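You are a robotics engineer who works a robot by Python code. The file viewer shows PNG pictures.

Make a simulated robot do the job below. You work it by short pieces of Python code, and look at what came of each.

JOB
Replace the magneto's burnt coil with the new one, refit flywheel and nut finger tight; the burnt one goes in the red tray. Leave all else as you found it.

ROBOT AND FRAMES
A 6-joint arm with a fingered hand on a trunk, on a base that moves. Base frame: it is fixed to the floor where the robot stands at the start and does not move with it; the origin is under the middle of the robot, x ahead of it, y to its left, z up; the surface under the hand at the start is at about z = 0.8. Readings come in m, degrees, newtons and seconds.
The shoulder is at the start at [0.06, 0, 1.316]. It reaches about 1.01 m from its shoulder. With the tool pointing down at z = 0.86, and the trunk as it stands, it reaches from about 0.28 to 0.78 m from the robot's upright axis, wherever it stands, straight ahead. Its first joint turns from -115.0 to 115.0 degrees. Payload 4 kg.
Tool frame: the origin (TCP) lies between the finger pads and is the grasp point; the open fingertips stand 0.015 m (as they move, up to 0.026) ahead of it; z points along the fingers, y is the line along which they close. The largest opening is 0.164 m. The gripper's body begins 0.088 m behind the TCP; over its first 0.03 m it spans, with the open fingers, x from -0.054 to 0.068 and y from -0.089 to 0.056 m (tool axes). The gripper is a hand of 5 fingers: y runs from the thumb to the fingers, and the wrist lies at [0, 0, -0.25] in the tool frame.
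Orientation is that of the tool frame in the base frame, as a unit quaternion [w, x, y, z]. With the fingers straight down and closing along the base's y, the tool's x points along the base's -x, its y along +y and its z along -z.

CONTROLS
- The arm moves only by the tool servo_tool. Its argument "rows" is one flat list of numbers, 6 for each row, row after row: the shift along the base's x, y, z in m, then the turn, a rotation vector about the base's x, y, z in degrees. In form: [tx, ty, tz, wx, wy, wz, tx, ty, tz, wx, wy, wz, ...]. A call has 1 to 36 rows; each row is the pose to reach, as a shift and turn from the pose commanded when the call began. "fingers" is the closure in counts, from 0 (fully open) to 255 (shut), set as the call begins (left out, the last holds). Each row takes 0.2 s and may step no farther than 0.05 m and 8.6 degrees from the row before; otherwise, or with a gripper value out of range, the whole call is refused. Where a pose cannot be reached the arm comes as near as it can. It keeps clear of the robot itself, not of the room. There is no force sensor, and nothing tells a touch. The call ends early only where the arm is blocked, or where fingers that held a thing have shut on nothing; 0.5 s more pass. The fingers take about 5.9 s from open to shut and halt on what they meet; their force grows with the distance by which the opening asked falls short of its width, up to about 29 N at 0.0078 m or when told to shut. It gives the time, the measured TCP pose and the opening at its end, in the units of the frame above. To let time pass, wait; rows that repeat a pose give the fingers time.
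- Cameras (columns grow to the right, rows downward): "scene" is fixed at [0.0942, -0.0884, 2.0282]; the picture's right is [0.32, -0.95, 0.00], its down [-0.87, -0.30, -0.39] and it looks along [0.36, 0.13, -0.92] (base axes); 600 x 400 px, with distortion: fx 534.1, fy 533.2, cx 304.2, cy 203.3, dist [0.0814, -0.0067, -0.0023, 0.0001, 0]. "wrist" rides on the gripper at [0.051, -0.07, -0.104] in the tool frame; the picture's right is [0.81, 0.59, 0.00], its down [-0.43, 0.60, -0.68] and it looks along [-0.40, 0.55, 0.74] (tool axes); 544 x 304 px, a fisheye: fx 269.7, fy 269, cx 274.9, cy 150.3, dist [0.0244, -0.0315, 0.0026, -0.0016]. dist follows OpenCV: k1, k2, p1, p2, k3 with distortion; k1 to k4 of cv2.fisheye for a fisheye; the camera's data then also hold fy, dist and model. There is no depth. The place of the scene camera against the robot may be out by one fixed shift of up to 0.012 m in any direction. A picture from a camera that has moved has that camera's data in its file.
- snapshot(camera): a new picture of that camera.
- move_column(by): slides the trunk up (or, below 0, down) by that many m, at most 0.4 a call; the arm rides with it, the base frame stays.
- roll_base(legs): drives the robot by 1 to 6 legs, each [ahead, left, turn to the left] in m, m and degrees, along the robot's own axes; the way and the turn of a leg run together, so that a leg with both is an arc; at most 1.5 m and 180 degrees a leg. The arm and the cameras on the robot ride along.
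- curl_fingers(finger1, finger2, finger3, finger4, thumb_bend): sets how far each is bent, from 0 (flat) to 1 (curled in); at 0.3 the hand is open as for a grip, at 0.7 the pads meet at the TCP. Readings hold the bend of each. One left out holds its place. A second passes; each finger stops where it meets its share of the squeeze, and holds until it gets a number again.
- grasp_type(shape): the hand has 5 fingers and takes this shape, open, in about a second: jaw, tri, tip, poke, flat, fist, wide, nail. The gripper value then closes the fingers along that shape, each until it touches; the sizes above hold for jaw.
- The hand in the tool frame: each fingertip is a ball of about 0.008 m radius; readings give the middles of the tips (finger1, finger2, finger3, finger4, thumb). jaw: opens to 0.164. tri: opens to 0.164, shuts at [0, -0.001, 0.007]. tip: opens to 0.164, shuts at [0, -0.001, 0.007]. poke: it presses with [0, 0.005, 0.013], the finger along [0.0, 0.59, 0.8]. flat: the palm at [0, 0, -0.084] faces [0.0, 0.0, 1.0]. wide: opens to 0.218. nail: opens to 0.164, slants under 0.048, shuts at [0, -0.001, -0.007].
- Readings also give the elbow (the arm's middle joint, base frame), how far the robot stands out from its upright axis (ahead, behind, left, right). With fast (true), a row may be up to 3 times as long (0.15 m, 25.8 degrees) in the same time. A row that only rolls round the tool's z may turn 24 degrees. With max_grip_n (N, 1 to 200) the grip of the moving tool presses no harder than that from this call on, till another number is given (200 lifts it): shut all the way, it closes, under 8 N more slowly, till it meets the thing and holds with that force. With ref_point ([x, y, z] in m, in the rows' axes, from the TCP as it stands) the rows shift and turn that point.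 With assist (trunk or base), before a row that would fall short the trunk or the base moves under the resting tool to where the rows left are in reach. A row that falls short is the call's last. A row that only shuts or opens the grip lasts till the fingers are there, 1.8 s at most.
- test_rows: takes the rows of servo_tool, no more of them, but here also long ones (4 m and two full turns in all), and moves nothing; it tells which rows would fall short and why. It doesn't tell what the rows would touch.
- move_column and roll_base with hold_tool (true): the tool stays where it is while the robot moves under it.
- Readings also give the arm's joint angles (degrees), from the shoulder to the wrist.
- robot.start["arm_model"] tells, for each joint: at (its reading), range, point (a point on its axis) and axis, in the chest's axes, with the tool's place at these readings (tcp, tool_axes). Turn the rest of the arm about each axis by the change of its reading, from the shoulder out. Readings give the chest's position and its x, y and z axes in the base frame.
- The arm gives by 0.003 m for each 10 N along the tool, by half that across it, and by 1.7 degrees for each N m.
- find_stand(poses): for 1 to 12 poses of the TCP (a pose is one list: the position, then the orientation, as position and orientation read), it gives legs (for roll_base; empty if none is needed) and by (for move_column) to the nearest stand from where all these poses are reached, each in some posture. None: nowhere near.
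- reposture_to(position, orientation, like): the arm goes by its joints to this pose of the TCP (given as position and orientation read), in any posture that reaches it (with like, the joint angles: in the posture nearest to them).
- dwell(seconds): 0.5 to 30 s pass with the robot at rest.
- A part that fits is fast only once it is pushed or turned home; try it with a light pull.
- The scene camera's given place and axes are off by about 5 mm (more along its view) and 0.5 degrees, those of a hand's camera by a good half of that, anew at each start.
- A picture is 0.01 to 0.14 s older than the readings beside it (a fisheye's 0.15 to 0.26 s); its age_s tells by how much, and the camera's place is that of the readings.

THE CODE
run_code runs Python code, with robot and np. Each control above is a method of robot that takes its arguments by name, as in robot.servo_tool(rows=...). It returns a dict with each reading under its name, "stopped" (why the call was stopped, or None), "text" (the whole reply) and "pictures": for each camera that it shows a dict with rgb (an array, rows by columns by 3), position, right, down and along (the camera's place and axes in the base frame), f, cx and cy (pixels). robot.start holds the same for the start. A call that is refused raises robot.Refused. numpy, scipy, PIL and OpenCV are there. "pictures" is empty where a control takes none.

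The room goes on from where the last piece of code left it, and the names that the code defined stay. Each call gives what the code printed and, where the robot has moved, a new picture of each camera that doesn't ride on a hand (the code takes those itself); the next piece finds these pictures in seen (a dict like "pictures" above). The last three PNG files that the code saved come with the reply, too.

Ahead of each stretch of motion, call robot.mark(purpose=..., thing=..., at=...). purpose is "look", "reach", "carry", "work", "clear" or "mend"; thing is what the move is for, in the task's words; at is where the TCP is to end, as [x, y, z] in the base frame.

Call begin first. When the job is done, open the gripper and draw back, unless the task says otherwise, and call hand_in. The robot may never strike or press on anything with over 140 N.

Request:
begin()

```text
The code runs in /workdir/runs/start0.
time_s: 0.0
position: [0.4313, -0.2543, 1.0775]
orientation: [-0.001, 0.0, 1.0, 0.0]
width: 0.1638
shape: jaw
bend: [0.3, 0.3, 0.3, 0.3, 0.3]
fingertips: [[0.0842, -0.0284, 0.007], [0.0528, 0.0734, 0.0071], [-0.0533, 0.0731, 0.007], [-0.0854, -0.0282, 0.0069], [-0.0002, -0.0902, 0.0072]]
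joint angles: [34.5, 22.8, 0.0, 120.0, 0.0, 37.3, -124.5]
elbow: [0.2009, -0.1017, 1.6266]
trunk travel left (down, up): [-0.844, 0.146]
robot x, y, heading: [-0.0011, -0.0038, -0.0]
stands out: [0.527, 0.308, 0.308, 0.353]
chest position: [0.0008, -0.0003, 1.3156]
chest axes: [[1.0, 0.0, -0.001], [0.0, 1.0, 0.0001], [0.001, -0.0001, 1.0]]
at 0 s; pictures: scene
```

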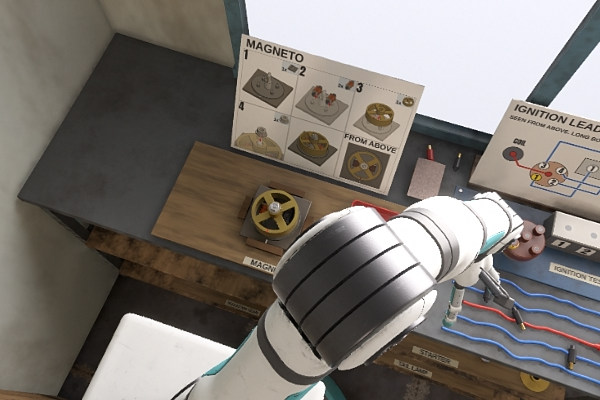

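```python
from PIL import Image
import cv2, json
print({k:(v if k not in('pictures',) else None) for k,v in robot.start.items()})
s=robot.snapshot(camera='scene'); w=robot.snapshot(camera='wrist')
ps=s['pictures']['scene']; pw=w['pictures']['wrist']
print({k:v for k,v in ps.items() if k!='rgb'});print({k:v for k,v in pw.items() if k!='rgb'})
def save(rgb,name,box=None,sc=2):
    im=Image.fromarray(np.asarray(rgb).astype(np.uint8))
    if box: im=im.crop(box)
    im=im.resize((int(im.width*sc),int(im.height*sc)),Image.LANCZOS); im.save(name)
save(ps['rgb'],'a.png',(220,25,440,205),5)
save(ps['rgb'],'b.png',(200,160,420,300),5)
save(pw['rgb'],'c.png',None,2)
```

```text
{'stopped': None, 'text': 'time_s: 0.0\nposition: [0.4313, -0.2543, 1.0775]\norientation: [-0.001, 0.0, 1.0, 0.0]\nwidth: 0.1638\nshape: jaw\nbend: [0.3, 0.3, 0.3, 0.3, 0.3]\nfingertips: [[0.0842, -0.0284, 0.007], [0.0528, 0.0734, 0.0071], [-0.0533, 0.0731, 0.007], [-0.0854, -0.0282, 0.0069], [-0.0002, -0.0902, 0.0072]]\njoint angles: [34.5, 22.8, 0.0, 120.0, 0.0, 37.3, -124.5]\nelbow: [0.2009, -0.1017, 1.6266]\ntrunk travel left (down, up): [-0.844, 0.146]\nrobot x, y, heading: [-0.0011, -0.0038, -0.0]\nstands out: [0.527, 0.308, 0.308, 0.353]\nchest position: [0.0008, -0.0003, 1.3156]\nchest axes: [[1.0, 0.0, -0.001], [0.0, 1.0, 0.0001], [0.001, -0.0001, 1.0]]', 'time_s': 0.0, 'position': [0.4313, -0.2543, 1.0775], 'orientation': [-0.001, 0.0, 1.0, 0.0], 'width': 0.1638, 'shape': 'jaw', 'bend': [0.3, 0.3, 0.3, 0.3, 0.3], 'fingertips': [[0.0842, -0.0284, 0.007], [0.0528, 0.0734, 0.0071], [-0.0533, 0.0731, 0.007], [-0.0854, -0.0282, 0.0069], [-0.0002, -0.0902, 0.0072]], 'joint angles': [34.5, 22.8, 0.0, 120.0, 0.0, 37.3, -124.5], 'elbow': [0.2009, -0.1017, 1.6266], 'trunk travel left (down, up)': [-0.844,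 0.146], 'robot x, y, heading': [-0.0011, -0.0038, -0.0], 'stands out': [0.527, 0.308, 0.308, 0.353], 'chest position': [0.0008, -0.0003, 1.3156], 'chest axes': [[1.0, 0.0, -0.001], [0.0, 1.0, 0.0001], [0.001, -0.0001, 1.0]], 'pictures': None, 'arm_model': {'at': [34.55, 22.77, 0.0, 119.96, -0.01, 37.26, -124.54], 'range': [[-112.0, 112.0], [-18.0, 155.0], [0.0, 0.0], [2.0, 147.0], [-164.0, 164.0], [-81.0, 81.0], [-172.0, 172.0]], 'point': [[0.0588, 0.0001, -0.0996], [0.0587, 0.0002, 0.0004], [0.0923, -0.0231, 0.098], [0.2004, -0.0976, 0.3107], [0.2905, -0.1596, 0.2315], [0.4278, -0.254, 0.0128], [0.4279, -0.254, -0.0572]], 'axis': [[0.001, -0.0001, -1.0], [0.5671, 0.8237, 0.0005], [0.0, 0.0, 0.0], [0.5671, 0.8237, 0.0005], [0.4995, -0.3434, -0.7953], [0.567, 0.8237, 0.0004], [0.001, -0.0002, -1.0]], 'slides': [False, False, False, False, False, False, False], 'tcp': [0.4281, -0.2541, -0.2372], 'tool_axes': [[-1.0, 0.0, -0.001], [0.0, 1.0, -0.0002], [0.001, -0.0002, -1.0]]}}
{'position': array([ 0.0942, -0.0884,  2.0282]), 'right': array([ 0.3243, -0.9459,  0.    ]), 'down': array([-0.8728, -0.2993, -0.3856]), 'along': array([ 0.3647,  0.1251, -0.9227]), 'f': 534.1, 'cx': 304.2, 'cy': 203.3, 'fy': 533.2, 'dist': array([ 0.0814, -0.0067, -0.0023,  0.0001,  0.    ]), 'model': 'radial', 'age_s': 0.069}
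{'position': array([ 0.3788, -0.325 ,  1.18  ]), 'right': array([-0.8091,  0.5877,  0.0011]), 'down': array([0.4336, 0.5957, 0.6761]), 'along': array([ 0.3967,  0.5476, -0.7368]), 'f': 269.7, 'cx': 274.9, 'cy': 150.3, 'fy': 269.0, 'dist': array([ 0.0244, -0.0315,  0.0026, -0.0016]), 'model': 'fisheye', 'age_s': 0.24}
at 0 s; pictures: a.png, b.png, c.png
```

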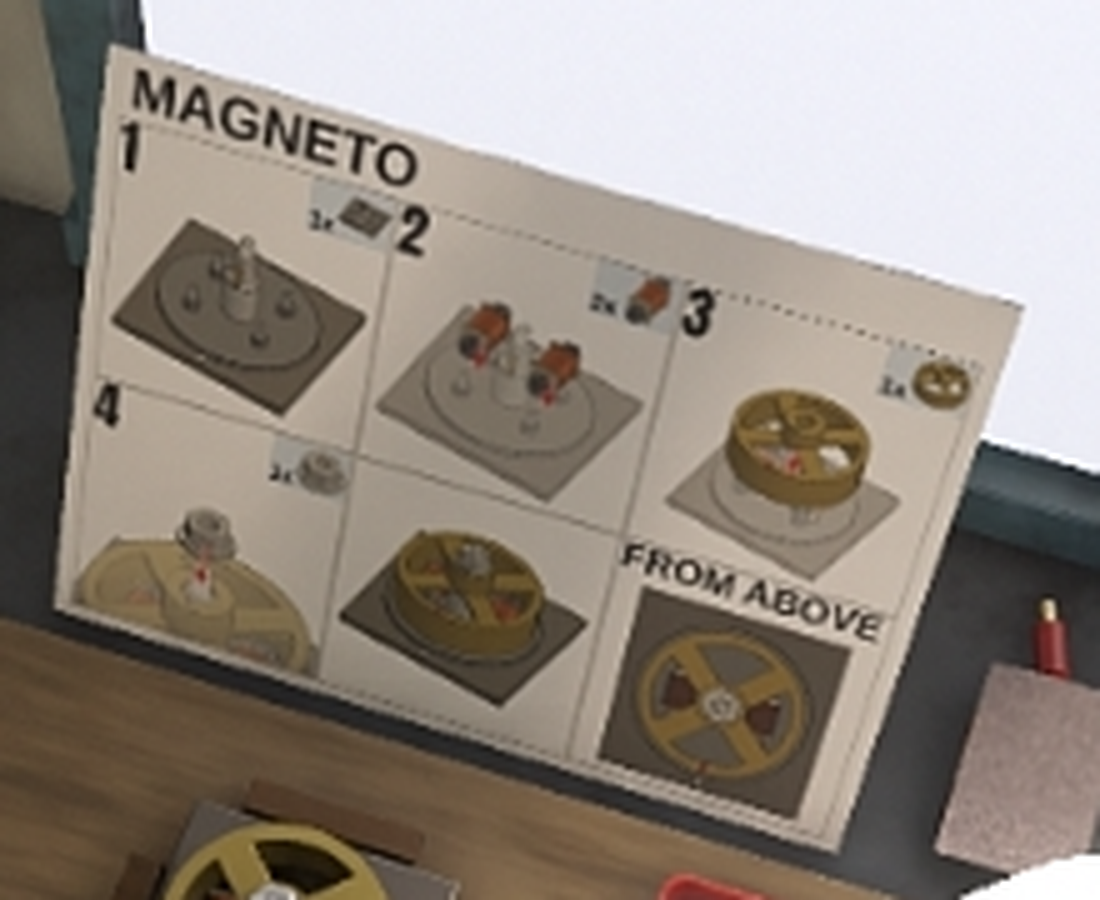

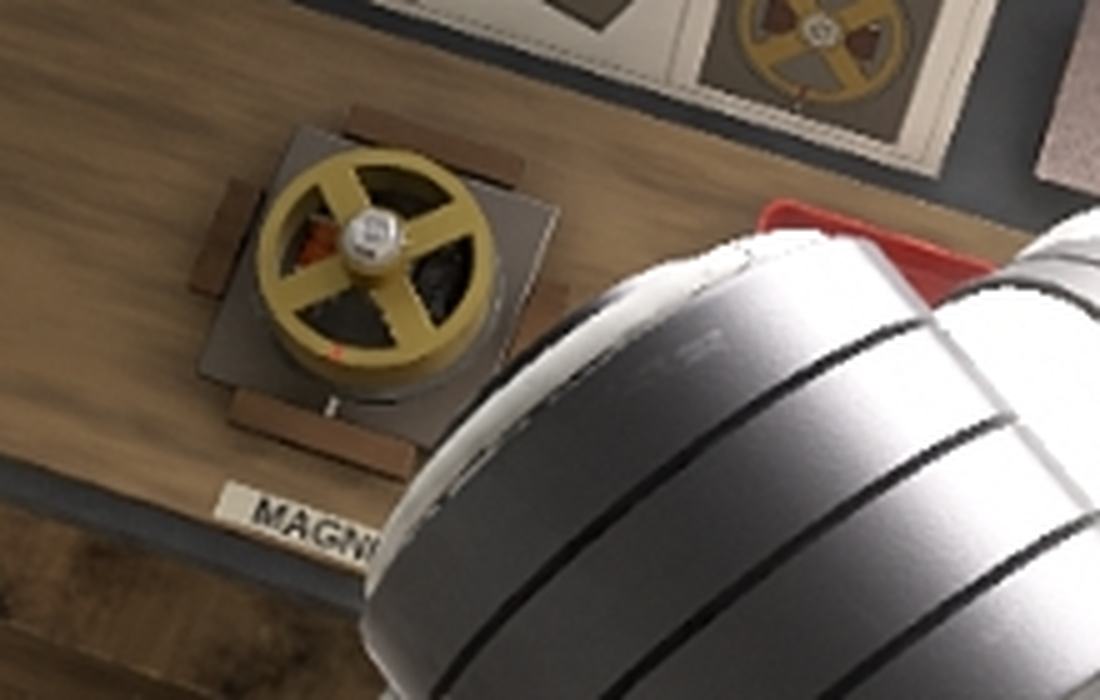

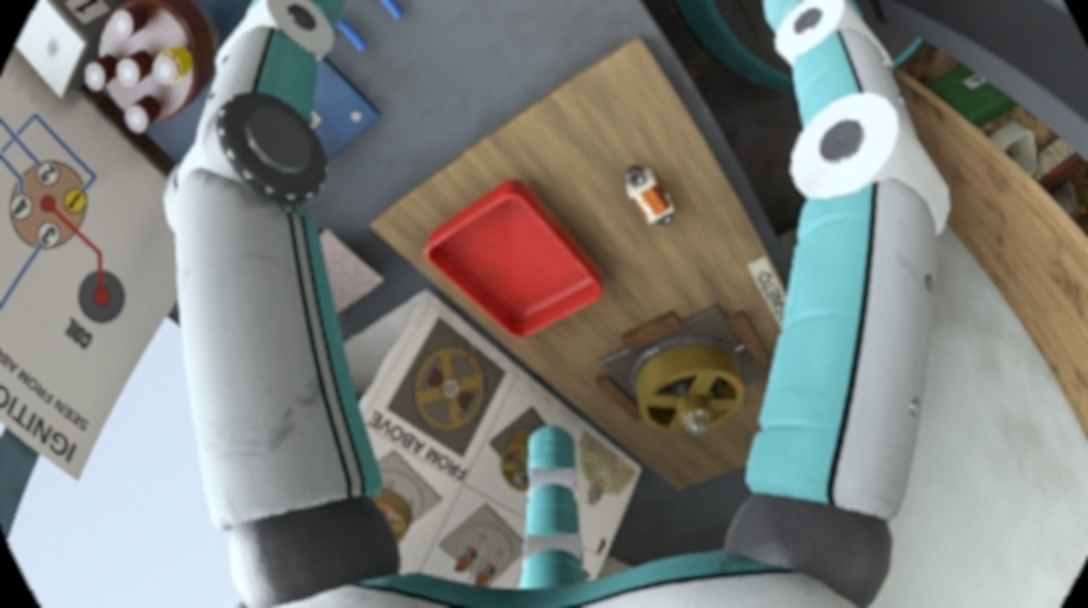

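```python
from scipy.spatial.transform import Rotation as Rot
def K(p): return np.array([[p['f'],0,p['cx']],[0,p['fy'],p['cy']],[0,0,1.]])
def Rc(p): return np.array([p['right'],p['down'],p['along']]).T
def ray(p,uv):
    a=np.array(uv,float).reshape(1,1,2)
    if p['model']=='fisheye': n=cv2.fisheye.undistortPoints(a,K(p),np.array(p['dist'],float))
    else: n=cv2.undistortPoints(a,K(p),np.array(p['dist'],float))
    d=Rc(p)@np.array([*n.ravel(),1]); return np.array(p['position']),d/np.linalg.norm(d)
def onz(p,uv,z):
    o,d=ray(p,uv); return o+d*(z-o[2])/d[2]
def proj(p,X):
    X=np.atleast_2d(X).astype(float); c=(X-p['position'])@Rc(p)
    if p['model']=='fisheye':
        r=np.hypot(c[:,0],c[:,1]); th=np.arctan2(r,c[:,2]); k=p['dist']
        td=th*(1+k[0]*th**2+k[1]*th**4+k[2]*th**6+k[3]*th**8)
        return np.stack([p['cx']+p['f']*td*c[:,0]/r,p['cy']+p['fy']*td*c[:,1]/r],1)
    return cv2.projectPoints(c,np.zeros(3),np.zeros(3),K(p),np.array(p['dist'],float))[0].reshape(-1,2)
def tri(*obs):
    A=np.zeros((3,3));b=np.zeros(3);L=[]
    for p,uv in obs:
        o,d=ray(p,uv);M=np.eye(3)-np.outer(d,d);A+=M;b+=M@o;L.append((M,o))
    X=np.linalg.solve(A,b);return X.round(4),[round(float(np.linalg.norm(M@(X-o))),4) for M,o in L]
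ps0,pw0=ps,pw
print('nut',tri((ps,(200+373/5-.5,160+232/5-.5)),(pw,(697/2-.5,424/2-.5))))
print('plate corner',tri((ps,(200+560/5-.5,160+207/5-.5)),(pw,(601/2-.5,362/2-.5))))
print('board corner',tri((ps,(193,141)),(pw,(680/2,489/2))))
for n,uv in dict(coil=(650,197),tray=(515,258),b1=(640,37),b2=(372,224)).items(): print(n,onz(pw,np.array(uv)/2,0.81))
for uv in [(303,125),(560,207),(197,372)]: print(onz(ps,np.array(uv)/5+[199.5,159.5],0.82))
save(pw['rgb'],'a.png',(280,60,400,240),6)
save(ps['rgb'],'b.png',(235,175,320,260),11)
```

```text
nut (array([0.5234, 0.1331, 0.8708]), [0.0008, 0.0008])
plate corner (array([0.593 , 0.0633, 0.7973]), [0.0002, 0.0002])
board corner (array([0.6587, 0.4135, 0.7897]), [0.0017, 0.0017])
coil [ 0.44582542 -0.09445888  0.81      ]
tray [ 0.57284884 -0.10866679  0.81      ]
b1 [ 0.38422533 -0.21198567  0.81      ]
b2 [ 0.64843848 -0.21134198  0.81      ]
[0.58416255 0.19557409 0.82      ]
[0.58361236 0.06052406 0.82      ]
[0.44589926 0.19733044 0.82      ]
at 0 s; pictures: a.png, b.png
```

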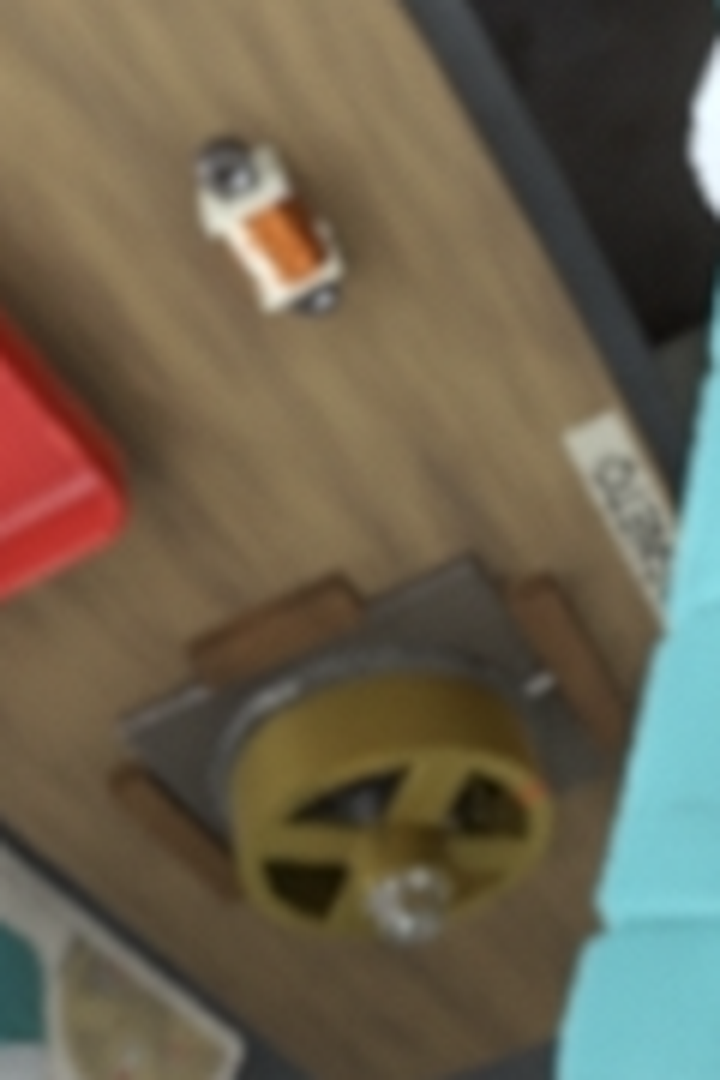

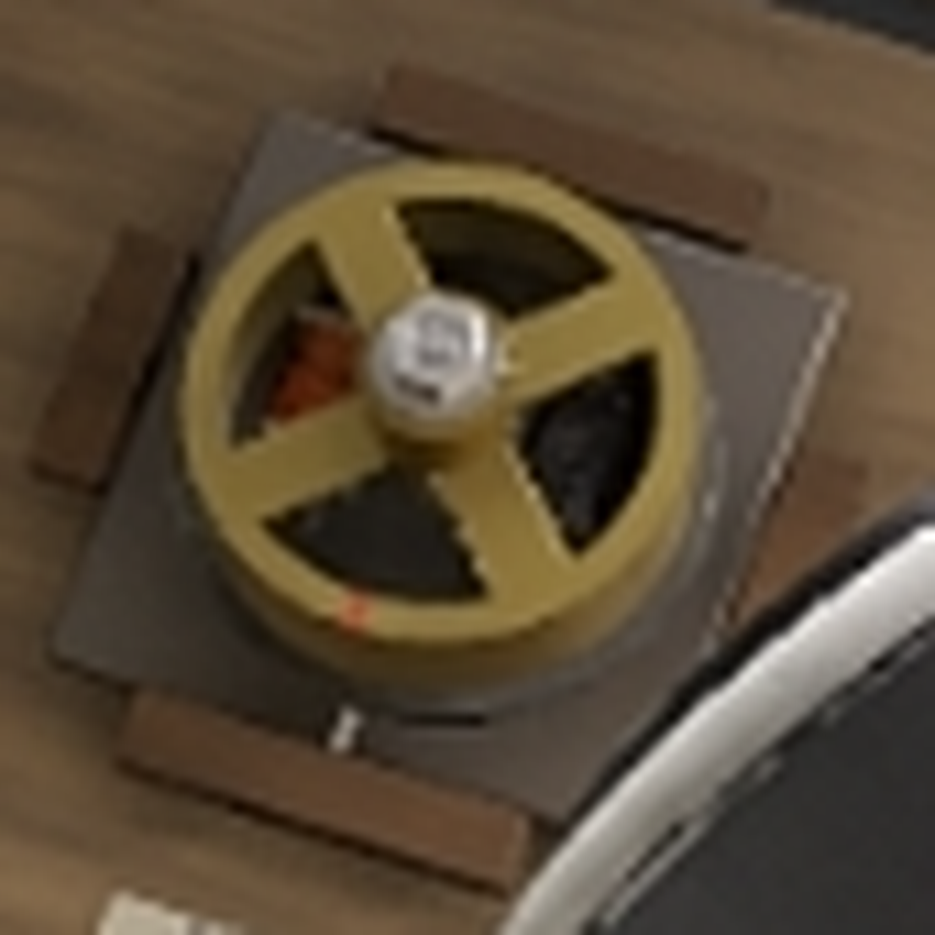

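```python
R0=Rot.from_quat([0,1,0,0])
cmd={'p':np.array(robot.start['position'],float),'psi':0.0}
LOG=[]; P={}
def Rq(r): q=r['orientation']; return Rot.from_quat([q[1],q[2],q[3],q[0]])
def show(r):
    e=(Rq(r)*R0.inv()*Rot.from_euler('z',-cmd['psi'],degrees=True)).as_rotvec(degrees=True)
    print('t',r['time_s'],'pos',r['position'],'cmd',cmd['p'].round(4),round(cmd['psi'],1),'rerr',e.round(2),'w',r['width'],'j',r['joint angles'],'stop',r['stopped'])
def tips(r): return np.array(r['position'])+Rq(r).apply(np.array(r['fingertips']))
def send(path,**kw):
    rows=[]
    for q in path: rows+= [*(np.array(q[:3])-cmd['p']),0,0,q[3]-cmd['psi']]
    r=robot.servo_tool(rows=[float(x) for x in rows],**kw)
    cmd['p']=np.array(path[-1][:3],float); cmd['psi']=float(path[-1][3]); LOG.append((dict(cmd),r)); show(r); 
    if r['stopped']: print(r['text'])
    return r
def line(p,psi=None,step=0.035,ang=8.0,n=None):
    a=np.array([*cmd['p'],cmd['psi']]); b=np.array([*p,cmd['psi'] if psi is None else psi])
    n=n or max(1,int(np.ceil(max(np.linalg.norm(b[:3]-a[:3])/step,abs(b[3]-a[3])/ang)-1e-6)))
    return [a+(b-a)*(i+1)/n for i in range(n)]
def snap(name,cam='wrist'):
    r=robot.snapshot(camera=cam); p=r['pictures'][cam]; p['r']={k:v for k,v in r.items() if k!='pictures'}; p['cmd']=dict(cmd); P[name]=p; return p
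P['w0']=pw0; pw0['r']={k:v for k,v in w.items() if k!='pictures'}; pw0['cmd']=dict(cmd)
robot.mark(purpose='reach',thing='flywheel nut',at=[0.523,0.133,0.875])
r=robot.grasp_type(shape='tri'); print(r['text'])
r=send(line([0.455,-0.09,1.0],-80),fingers=60)
print(r['text'], r['pictures'].keys())
p=snap('w1'); save(p['rgb'],'a.png',None,2)
```

```text
time_s: 0.9
position: [0.4314, -0.2548, 1.0777]
orientation: [-0.001, 0.0, 1.0, 0.0]
width: 0.1638
shape: tri
bend: [0.08, 0.3, 0.3, 0.08, 0.3]
fingertips: [[0.1088, -0.0352, -0.0068], [0.0528, 0.0734, 0.0071], [-0.0533, 0.0731, 0.007], [-0.1093, -0.0349, -0.0072], [-0.0002, -0.0902, 0.0072]]
joint angles: [34.6, 22.8, 0.0, 119.8, -0.1, 37.4, -124.5]
elbow: [0.2026, -0.0952, 1.6263]
trunk travel left (down, up): [-0.844, 0.146]
robot x, y, heading: [-0.0011, -0.0038, -0.0]
stands out: [0.553, 0.308, 0.308, 0.354]
chest position: [0.0008, -0.0003, 1.3156]
chest axes: [[1.0, 0.0, -0.001], [0.0, 1.0, 0.0001], [0.001, -0.0001, 1.0]]
t 4.0 pos [0.4524, -0.0891, 1.0012] cmd [ 0.455 -0.09   1.   ] -80.0 rerr [-0.16 -0.01 -0.18] w 0.1259 j [12.9, 28.8, 0.0, 127.6, -0.1, 23.4, -22.7] stop None
time_s: 4.0
position: [0.4524, -0.0891, 1.0012]
orientation: [0.001, 0.644, 0.765, -0.001]
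width: 0.1259
shape: tri
bend: [0.0, 0.39, 0.39, 0.0, 0.4]
fingertips: [[0.1132, -0.0372, -0.0103], [0.0407, 0.0577, 0.0069], [-0.0414, 0.0576, 0.0072], [-0.1136, -0.036, -0.0106], [0.0004, -0.0696, 0.0067]]
joint angles: [12.9, 28.8, 0.0, 127.6, -0.1, 23.4, -22.7]
elbow: [0.2611, -0.0457, 1.6081]
joints allow a turn about the tool's z of: [190.0, -150.0]
trunk travel left (down, up): [-0.844, 0.146]
robot x, y, heading: [-0.0011, -0.0038, -0.0]
stands out: [0.538, 0.308, 0.308, 0.308]
chest position: [0.0014, -0.0003, 1.3155]
chest axes: [[1.0, 0.0, -0.0012], [0.0, 1.0, -0.0005], [0.0012, 0.0005, 1.0]] dict_keys([])
at 4 s; pictures: scene, a.png
```

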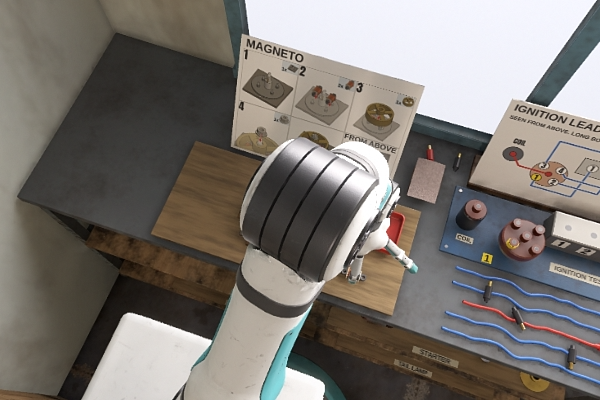

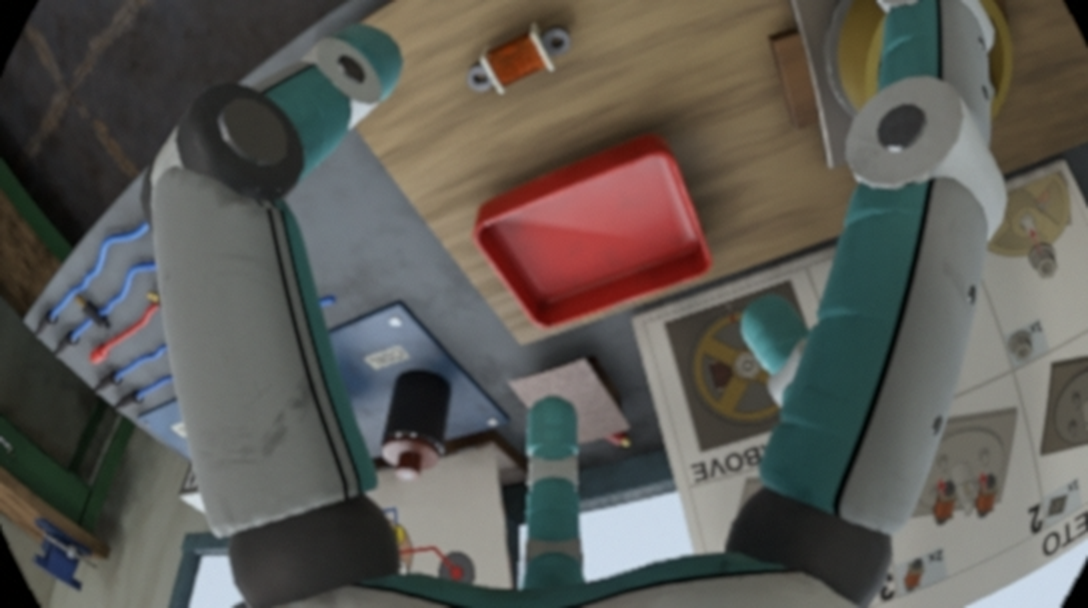

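```python
r=send(line([0.51,0.10,0.965],-165),fingers=120)
p=snap('w2'); save(p['rgb'],'a.png',None,2)
save(P['w1']['rgb'],'b.png',(220,0,300,60),12)
```

```text
t 6.8 pos [0.5075, 0.1002, 0.9665] cmd [0.51  0.1   0.965] -165.0 rerr [-0.37  0.18  0.06] w 0.0852 j [-12.7, 38.9, 0.0, 116.0, -0.4, 25.3, 88.1] stop None
at 7 s; pictures: scene, a.png, b.png
```

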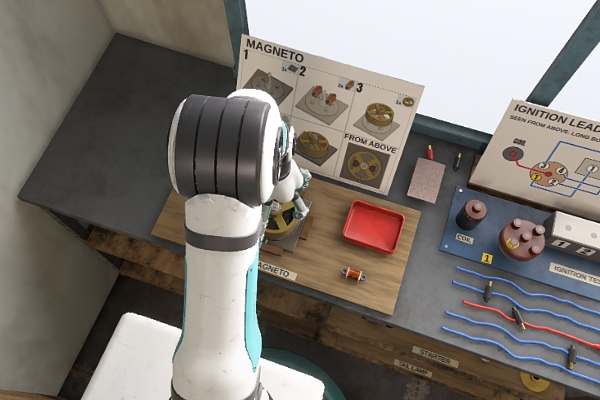

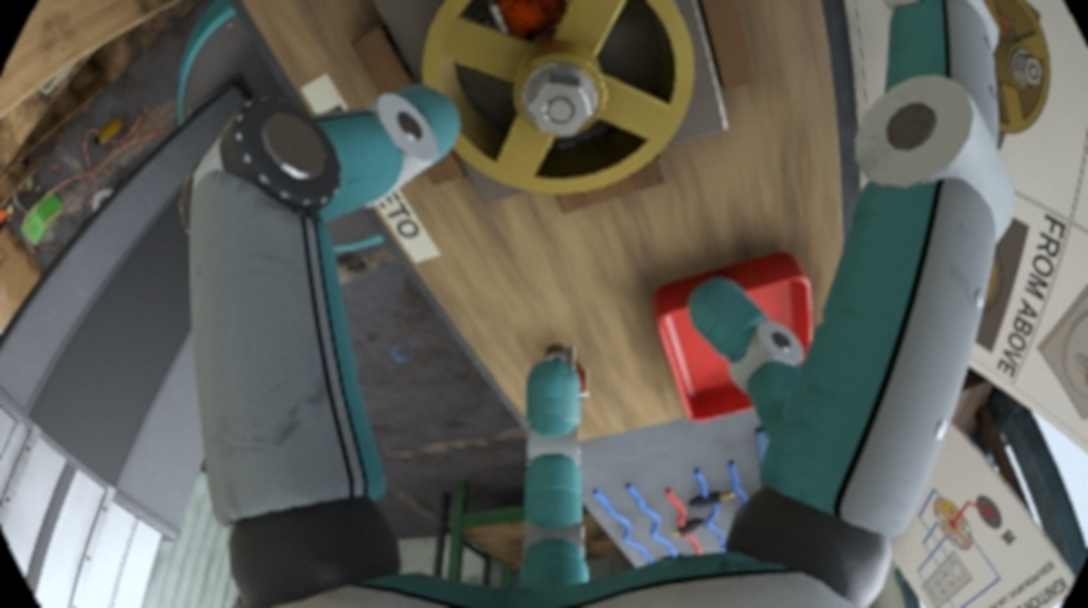

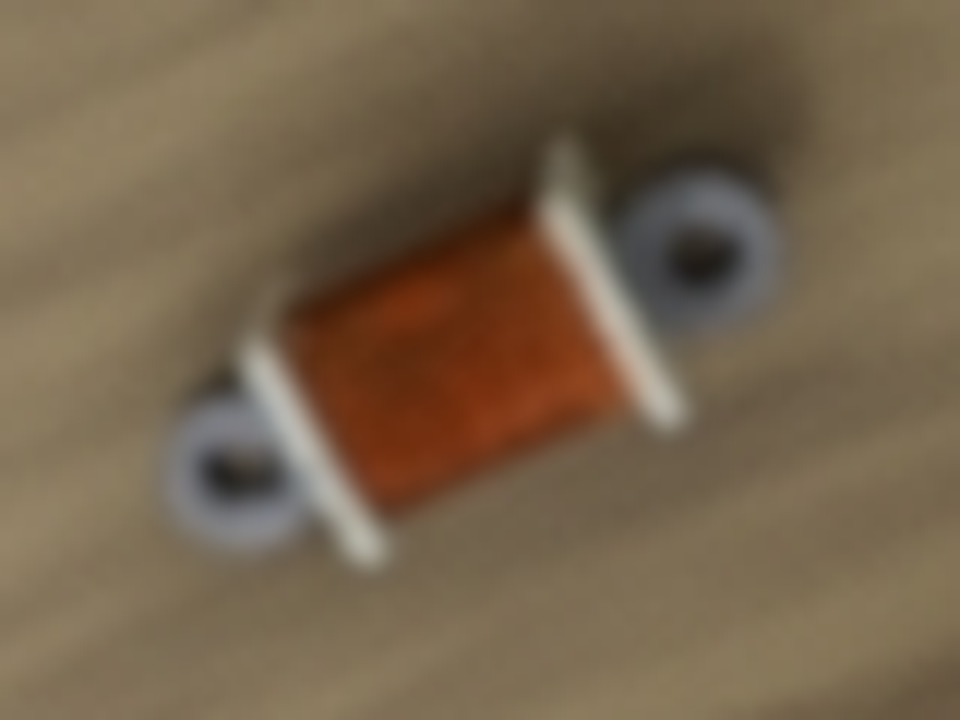

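```python
s2=snap('s2','scene')
def crop(p,name,c,h,sc=None,marks=None):
    x0,y0=int(c[0]-h[0]),int(c[1]-h[1]); x0=max(x0,0); y0=max(y0,0)
    sc=sc or int(1000//(2*max(h)))
    im=Image.fromarray(np.clip(p['rgb'],0,255).astype(np.uint8)).crop((x0,y0,x0+2*h[0],y0+2*h[1])).resize((2*h[0]*sc,2*h[1]*sc),Image.BICUBIC)
    a=np.array(im)
    if marks is not None:
        for uv in marks: cv2.circle(a,(int(round((uv[0]-x0+.5)*sc-.5)),int(round((uv[1]-y0+.5)*sc-.5))),2,(0,255,0),-1)
    Image.fromarray(a).save(name); print(name,'origin',x0,y0,'scale',sc)
    return lambda u,v:(x0+(u+.5)/sc-.5,y0+(v+.5)/sc-.5)
f2=crop(P['w2'],'a.png',(280,50),(80,50),7)
fs2=crop(s2,'b.png',(365,250),(60,70),7)
print(tri((P['w2'],(280,54)),(ps0,(235+440/11-.5,175+335/11-.5)),(pw0,(348,212))))
```

```text
a.png origin 200 0 scale 7
b.png origin 305 180 scale 7
(array([0.5181, 0.1192, 0.8883]), [0.0073, 0.0103, 0.0057])
at 7 s; pictures: a.png, b.png
```

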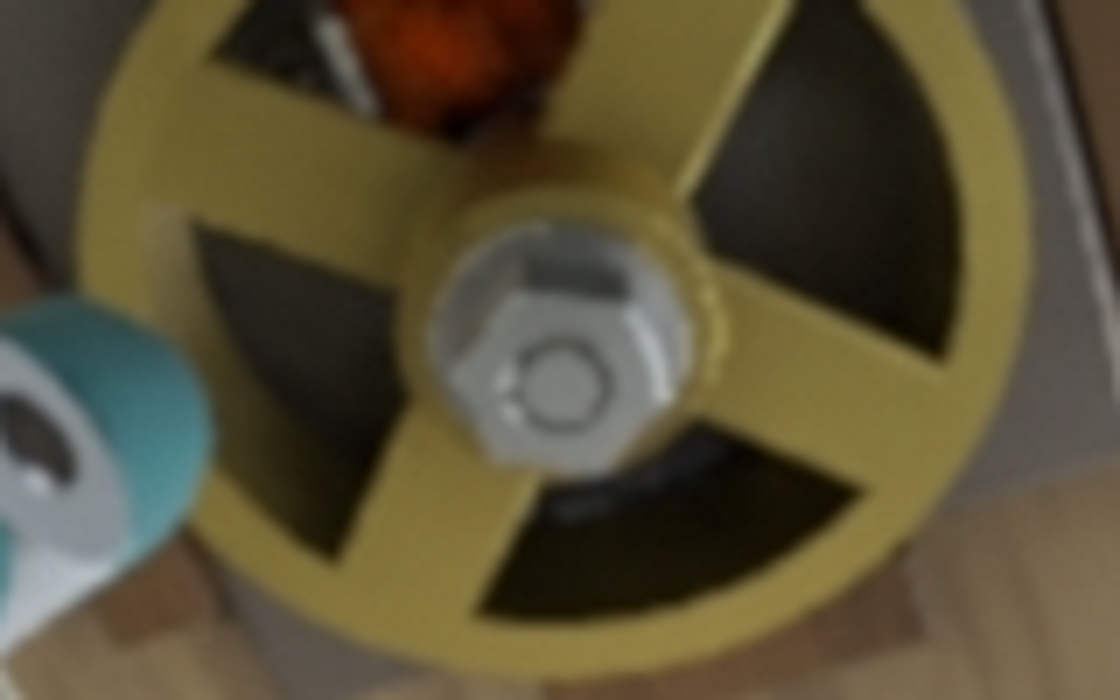

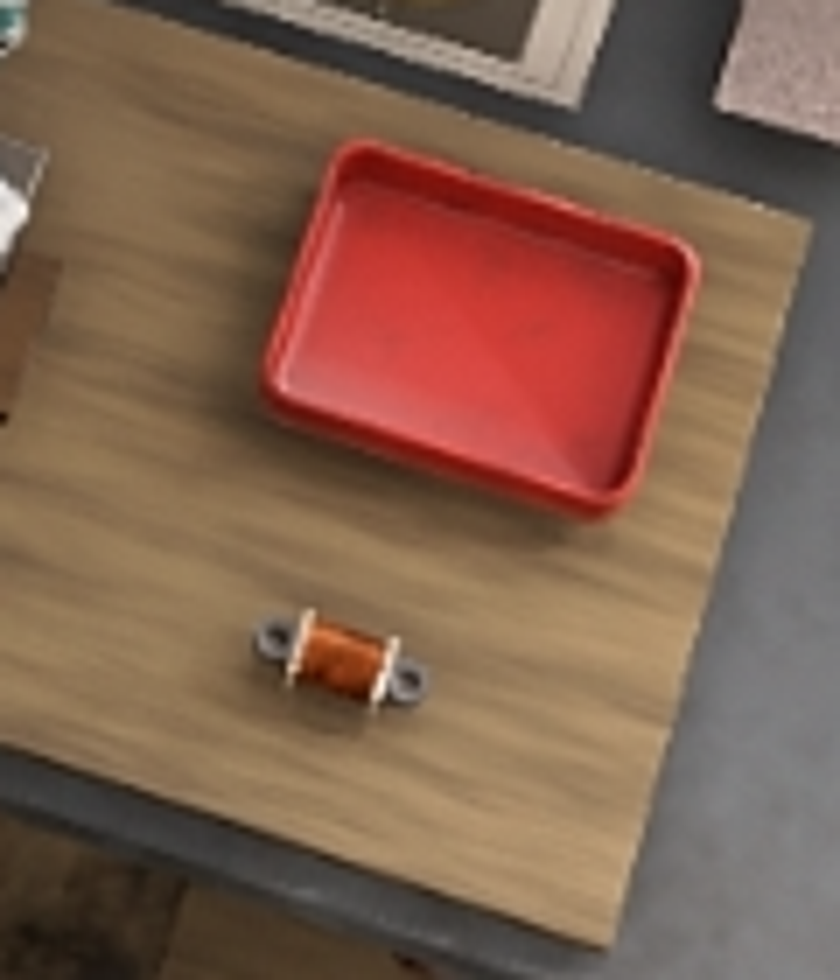

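```python
h=lambda u,v:((u+.5)/2-.5,(v+.5)/2-.5)
w0,w1,w2=P['w0'],P['w1'],P['w2']
fc=lambda u,v:(220+(u+.5)/12-.5,(v+.5)/12-.5)
f0=lambda u,v:(280+(u+.5)/6-.5,60+(v+.5)/6-.5)
for n,o,sv in [('nut',[(w2,f2(561,386)),(w0,f0(413,915))],(274.5,205)),
  ('platecorner',[(w2,h(726,129)),(w1,h(831,166)),(w0,f0(124,724))],(311.5,201)),
  ('eyeL',[(w1,fc(700,250)),(w0,f0(318,298))],fs2(273,636)),
  ('eyeR',[(w1,fc(240,472)),(w0,f0(229,175))],fs2(408,681)),
  ('boardfar',[(w1,h(522,345)),(w0,h(371,224))],fs2(812,220))]:
    X,e=tri(*o); print(n,X,e,'scene',onz(s2,sv,X[2]).round(4))
```

```text
nut [0.5166 0.1107 0.8877] [0.0002, 0.0002] scene [0.5187 0.1298 0.8877]
platecorner [0.5845 0.0451 0.8166] [0.0007, 0.0019, 0.0025] scene [0.5847 0.0609 0.8166]
eyeL [ 0.4428 -0.0822  0.8297] [0.0007, 0.0007] scene [ 0.4382 -0.0664  0.8297]
eyeR [ 0.4435 -0.1272  0.8286] [0.0006, 0.0006] scene [ 0.4384 -0.1128  0.8286]
boardfar [ 0.6494 -0.2126  0.8118] [0.0014, 0.0014] scene [ 0.6477 -0.1992  0.8118]
at 7 s; pictures: none, as the robot has not moved
```

```python
C=np.array([onz(w2,f2(*uv),0.887) for uv in [(510,290),(622,300),(668,400),(605,472),(498,462),(452,378)]])
c=C.mean(0); print(c, np.linalg.norm(C-c,axis=1), np.degrees(np.arctan2(*(C-c).T[1::-1])))
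def circ(X):
    A=np.c_[2*X[:,:2],np.ones(len(X))]; s=np.linalg.lstsq(A,(X[:,:2]**2).sum(1),rcond=None)[0]; r=np.sqrt(s[2]+s[0]**2+s[1]**2)
    return s[:2].round(4),round(r,4),np.std(np.linalg.norm(X[:,:2]-s[:2],axis=1)).round(5)
for z in (0.85,0.855,0.86,0.865): print(z,circ(np.array([onz(w2,f2(*uv),z) for uv in [(143,0),(76,230),(200,535),(550,679),(900,545),(1030,230),(955,0)]])))
for z in (0.87,0.875,0.88): print('hub',z,circ(np.array([onz(w2,f2(*uv),z) for uv in [(396,330),(560,183),(728,330),(680,435),(430,420)]])),'fl',circ(np.array([onz(w2,f2(*uv),z) for uv in [(431,345),(560,225),(693,345),(650,435)]])))
def top(p,z,c,half=0.07,res=0.00015,name=None,grid=0.01):
    n=int(2*half/res); g=(np.arange(n)-n/2+.5)*res
    X,Y=np.meshgrid(c[0]-g,c[1]-g,indexing='ij')
    uv=proj(p,np.c_[X.ravel(),Y.ravel(),np.full(n*n,z)]).astype(np.float32).reshape(n,n,2)
    im=cv2.remap(np.clip(p['rgb'],0,255).astype(np.uint8),uv[...,0],uv[...,1],cv2.INTER_CUBIC)
    if name:
        a=im.copy()
        for i in np.arange(-int(half/grid),int(half/grid)+1):
            for j in np.arange(-int(half/grid),int(half/grid)+1):
                cv2.circle(a,(int(n/2+i*grid/res),int(n/2+j*grid/res)),3 if i==j==0 else 1,(0,255,0),-1)
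        Image.fromarray(a).save(name)
    return im
top(w2,0.858,c,name='a.png');
```

```text
[0.51655954 0.11061833 0.887     ] [0.01151879 0.01122097 0.01126074 0.01113141 0.01088973 0.01092582] [  94.50670666   35.6649147   -29.33635974  -85.11935616 -146.39187774
  155.04212853]
0.85 (array([0.5162, 0.1101]), np.float64(0.0577), np.float64(0.00034))
0.855 (array([0.5167, 0.1117]), np.float64(0.0564), np.float64(0.00033))
0.86 (array([0.5173, 0.1134]), np.float64(0.0551), np.float64(0.00032))
0.865 (array([0.5179, 0.115 ]), np.float64(0.0538), np.float64(0.00031))
hub 0.87 (array([0.5166, 0.1093]), np.float64(0.0181), np.float64(0.00014)) fl (array([0.5161, 0.1079]), np.float64(0.0145), np.float64(7e-05))
hub 0.875 (array([0.5173, 0.1111]), np.float64(0.0176), np.float64(0.00014)) fl (array([0.5168, 0.1098]), np.float64(0.0141), np.float64(6e-05))
hub 0.88 (array([0.5179, 0.1129]), np.float64(0.0172), np.float64(0.00014)) fl (array([0.5174, 0.1117]), np.float64(0.0138), np.float64(6e-05))
at 7 s; pictures: a.png
```

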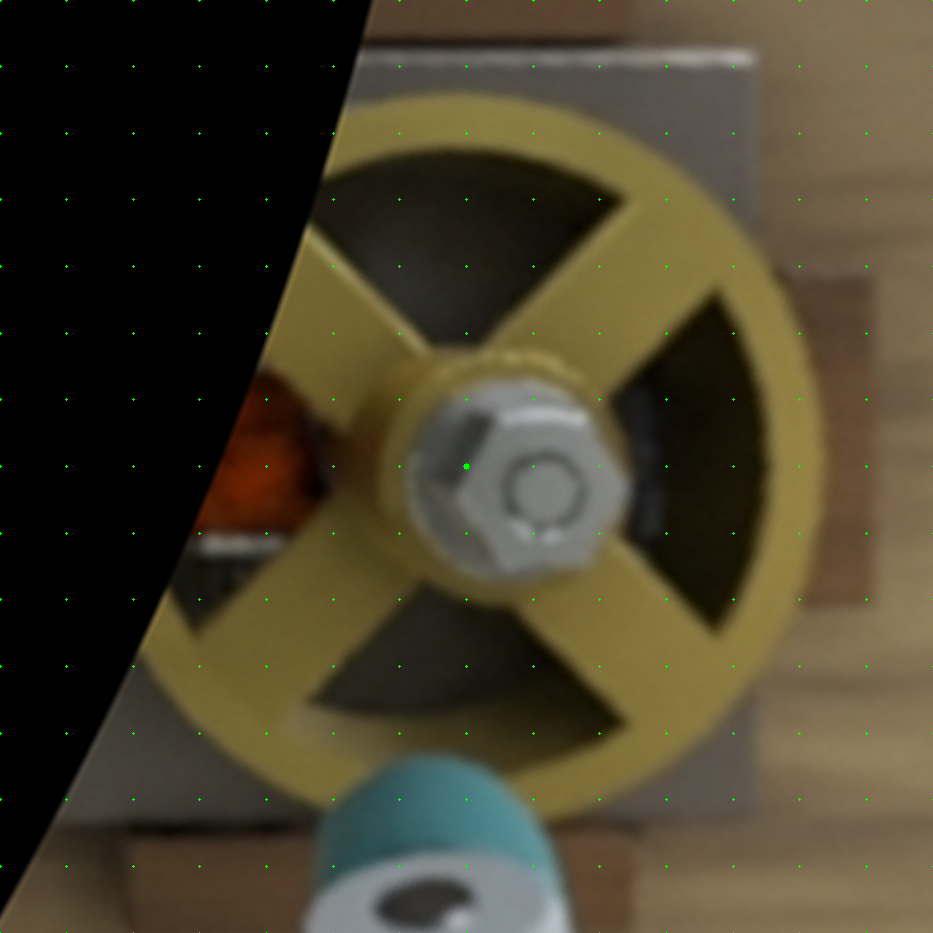

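```python
robot.mark(purpose='reach',thing='flywheel nut',at=[0.517,0.111,0.893])
r=send(line([0.519,0.1105,0.918],-207),fingers=180)
p=snap('w3'); print(r['fingertips']); w3=p
f3=crop(p,'a.png',(275,110),(110,110),4,marks=list(proj(p,tips(p['r'])))+list(proj(p,[0.5166,0.1107,0.8877])))
f3b=crop(p,'b.png',(275,110),(50,50),10)
```

```text
t 8.5 pos [0.5178, 0.1116, 0.9183] cmd [0.519  0.1105 0.918 ] -207.0 rerr [-0.05 -0.22  0.07] w 0.0495 j [-13.6, 46.4, 0.0, 111.9, -0.1, 21.4, 130.6] stop None
[[0.1107, -0.0363, -0.0083], [0.0192, 0.0262, 0.0056], [-0.0194, 0.0256, 0.0055], [-0.1102, -0.0363, -0.0078], [0.0002, -0.0301, 0.0056]]
Traceback (most recent call last):
  File "code8", line 5, in <module>
    f3=crop(p,'a.png',(275,110),(110,110),4,marks=list(proj(p,tips(p['r'])))+list(proj(p,[0.5166,0.1107,0.8877])))
                                                              ~~~~^^^^^^^^
  File "code3", line 9, in tips
    def tips(r): return np.array(r['position'])+Rq(r).apply(np.array(r['fingertips']))
                                 ~^^^^^^^^^^^^
KeyError: 'position'
at 8 s; pictures: scene
```

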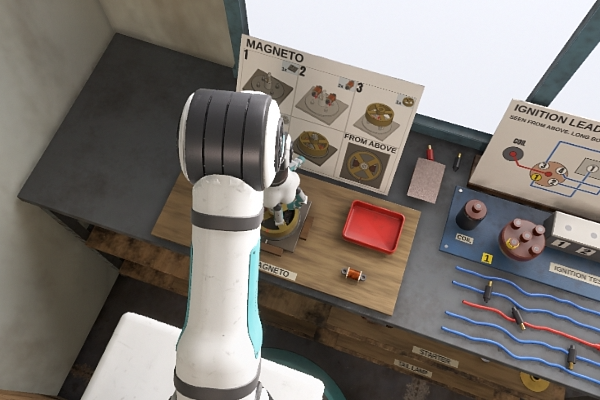

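```python
print(p['r'])
P['w0']['r']=robot.start; P['w1']['r']=LOG[0][1]; P['w2']['r']=LOG[1][1]; P['w3']['r']=LOG[2][1]
def snap(name,cam='wrist',n=4):
    L=[robot.snapshot(camera=cam)['pictures'][cam] for i in range(n)]
    p=L[-1]; p['rgb']=np.mean([q['rgb'].astype(float) for q in L[1:] or L],0); p['r']=LOG[-1][1]; p['cmd']=dict(cmd); P[name]=p; return p
for k in ('w0','w1','w2','w3'):
    q=P[k]; R=Rq(q['r']); print(k,R.inv().apply(q['position']-q['r']['position']).round(4),(R.inv().as_matrix()@Rc(q)).T.round(3).tolist())
p=w3=snap('w3'); print(p['position'])
f3=crop(p,'a.png',(275,110),(110,110),4,marks=list(proj(p,tips(p['r'])))+list(proj(p,[0.5166,0.1107,0.8877])))
f3b=crop(p,'b.png',(275,110),(50,50),10)
```

```text
{'stopped': None, 'text': 'taken', 'taken': ''}
w0 [ 0.0527 -0.0707 -0.1024] [[0.809, 0.588, 0.001], [-0.432, 0.596, -0.677], [-0.398, 0.548, 0.736]]
w1 [ 0.0498 -0.0697 -0.1026] [[0.809, 0.587, -0.001], [-0.432, 0.594, -0.679], [-0.398, 0.55, 0.734]]
w2 [ 0.0531 -0.07   -0.1026] [[0.808, 0.589, 0.001], [-0.433, 0.595, -0.677], [-0.399, 0.546, 0.736]]
w3 [ 0.0516 -0.0689 -0.1043] [[0.808, 0.589, -0.0], [-0.433, 0.594, -0.678], [-0.399, 0.548, 0.735]]
[0.5946 0.1497 1.0229]
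a.png origin 165 0 scale 4
b.png origin 225 60 scale 10
at 8 s; pictures: a.png, b.png
```

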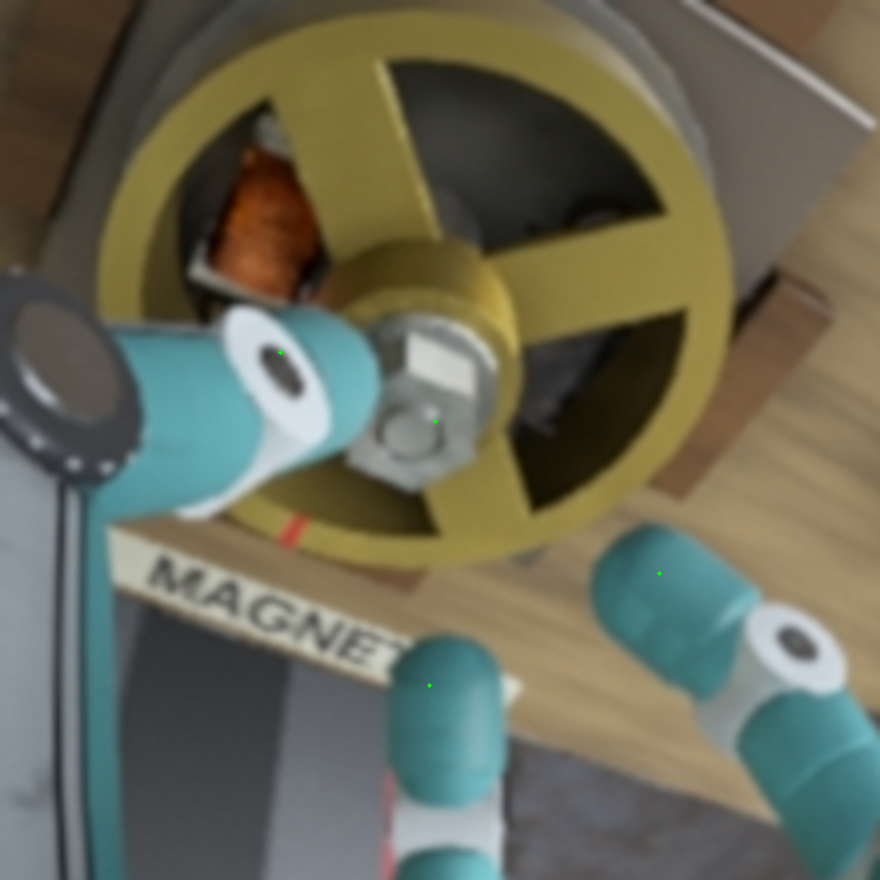

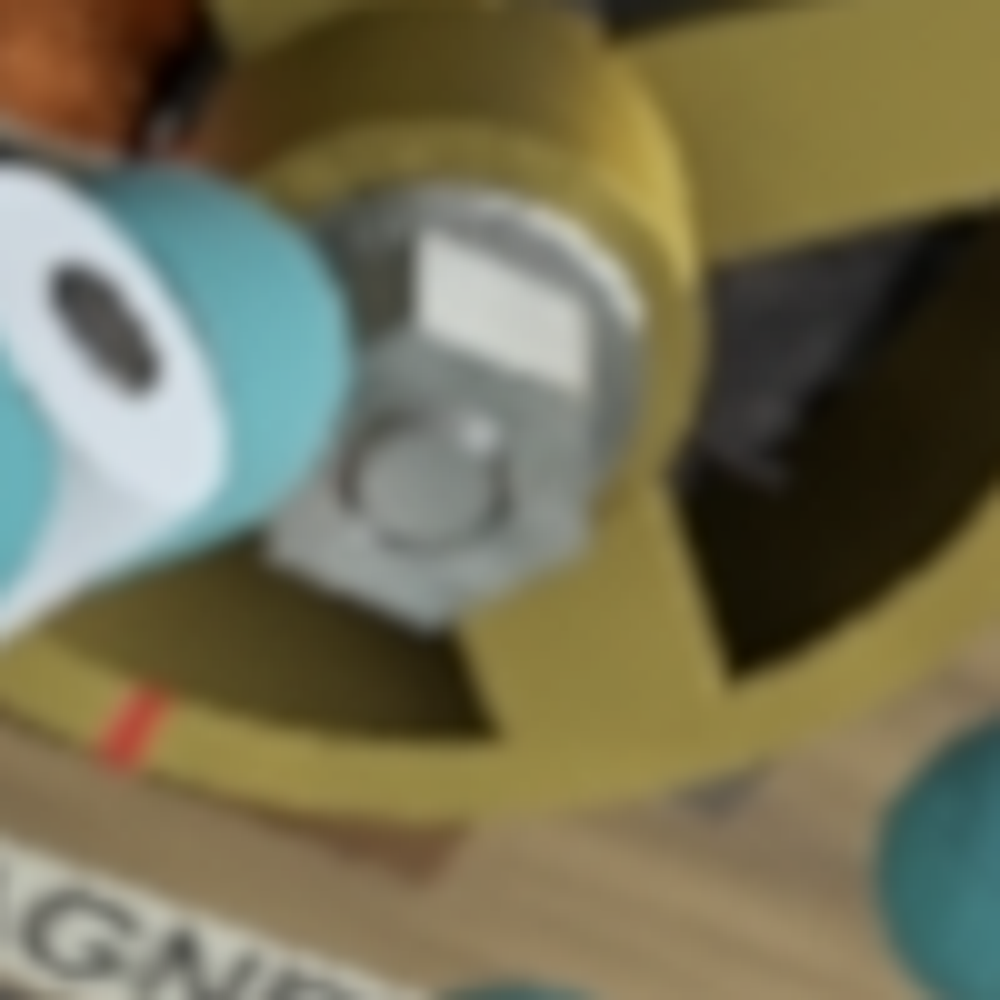

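```python
Rm=np.mean([Rq(P[k]['r']).inv().as_matrix()@Rc(P[k]) for k in ('w0','w1','w2','w3')],0); Rm=Rot.from_matrix(Rm); tm=np.array([0.051,-0.070,-0.104])
def toolpose(q):
    R=Rot.from_matrix(Rc(q))*Rm.inv(); return q['position']-R.apply(tm),R
for k in ('w0','w1','w2','w3'):
    q=P[k]; t,R=toolpose(q); print(k,(t-q['cmd']['p']).round(4),(np.array(q['r']['position'])-q['cmd']['p']).round(4),(R*R0.inv()*Rot.from_euler('z',-q['cmd']['psi'],degrees=True)).as_rotvec(degrees=True).round(2),q['r']['chest position'],q['r']['robot x, y, heading'])
f3c=crop(w3,'a.png',(275,75),(115,75),5)
save(w3['rgb'],'b.png',None,2)
```

```text
w0 [-0.0018 -0.0008 -0.0017] [0. 0. 0.] [-0.06  0.12  0.04] [0.0008, -0.0003, 1.3156] [-0.0011, -0.0038, -0.0]
w1 [-0.0018 -0.0001 -0.    ] [-0.0026  0.0009  0.0012] [-0.15 -0.14 -0.11] [0.0014, -0.0003, 1.3155] [-0.0011, -0.0038, -0.0]
w2 [-0.0006  0.001  -0.    ] [-0.0025  0.0002  0.0015] [-0.27  0.19  0.  ] [0.0021, 0.0004, 1.3158] [-0.0011, -0.0038, -0.0]
w3 [-0.0013 -0.0002  0.0007] [-0.0012  0.0011  0.0003] [-0.07 -0.2   0.01] [0.0024, 0.0006, 1.3158] [-0.0011, -0.0038, -0.0]
a.png origin 160 0 scale 5
at 8 s; pictures: a.png, b.png
```

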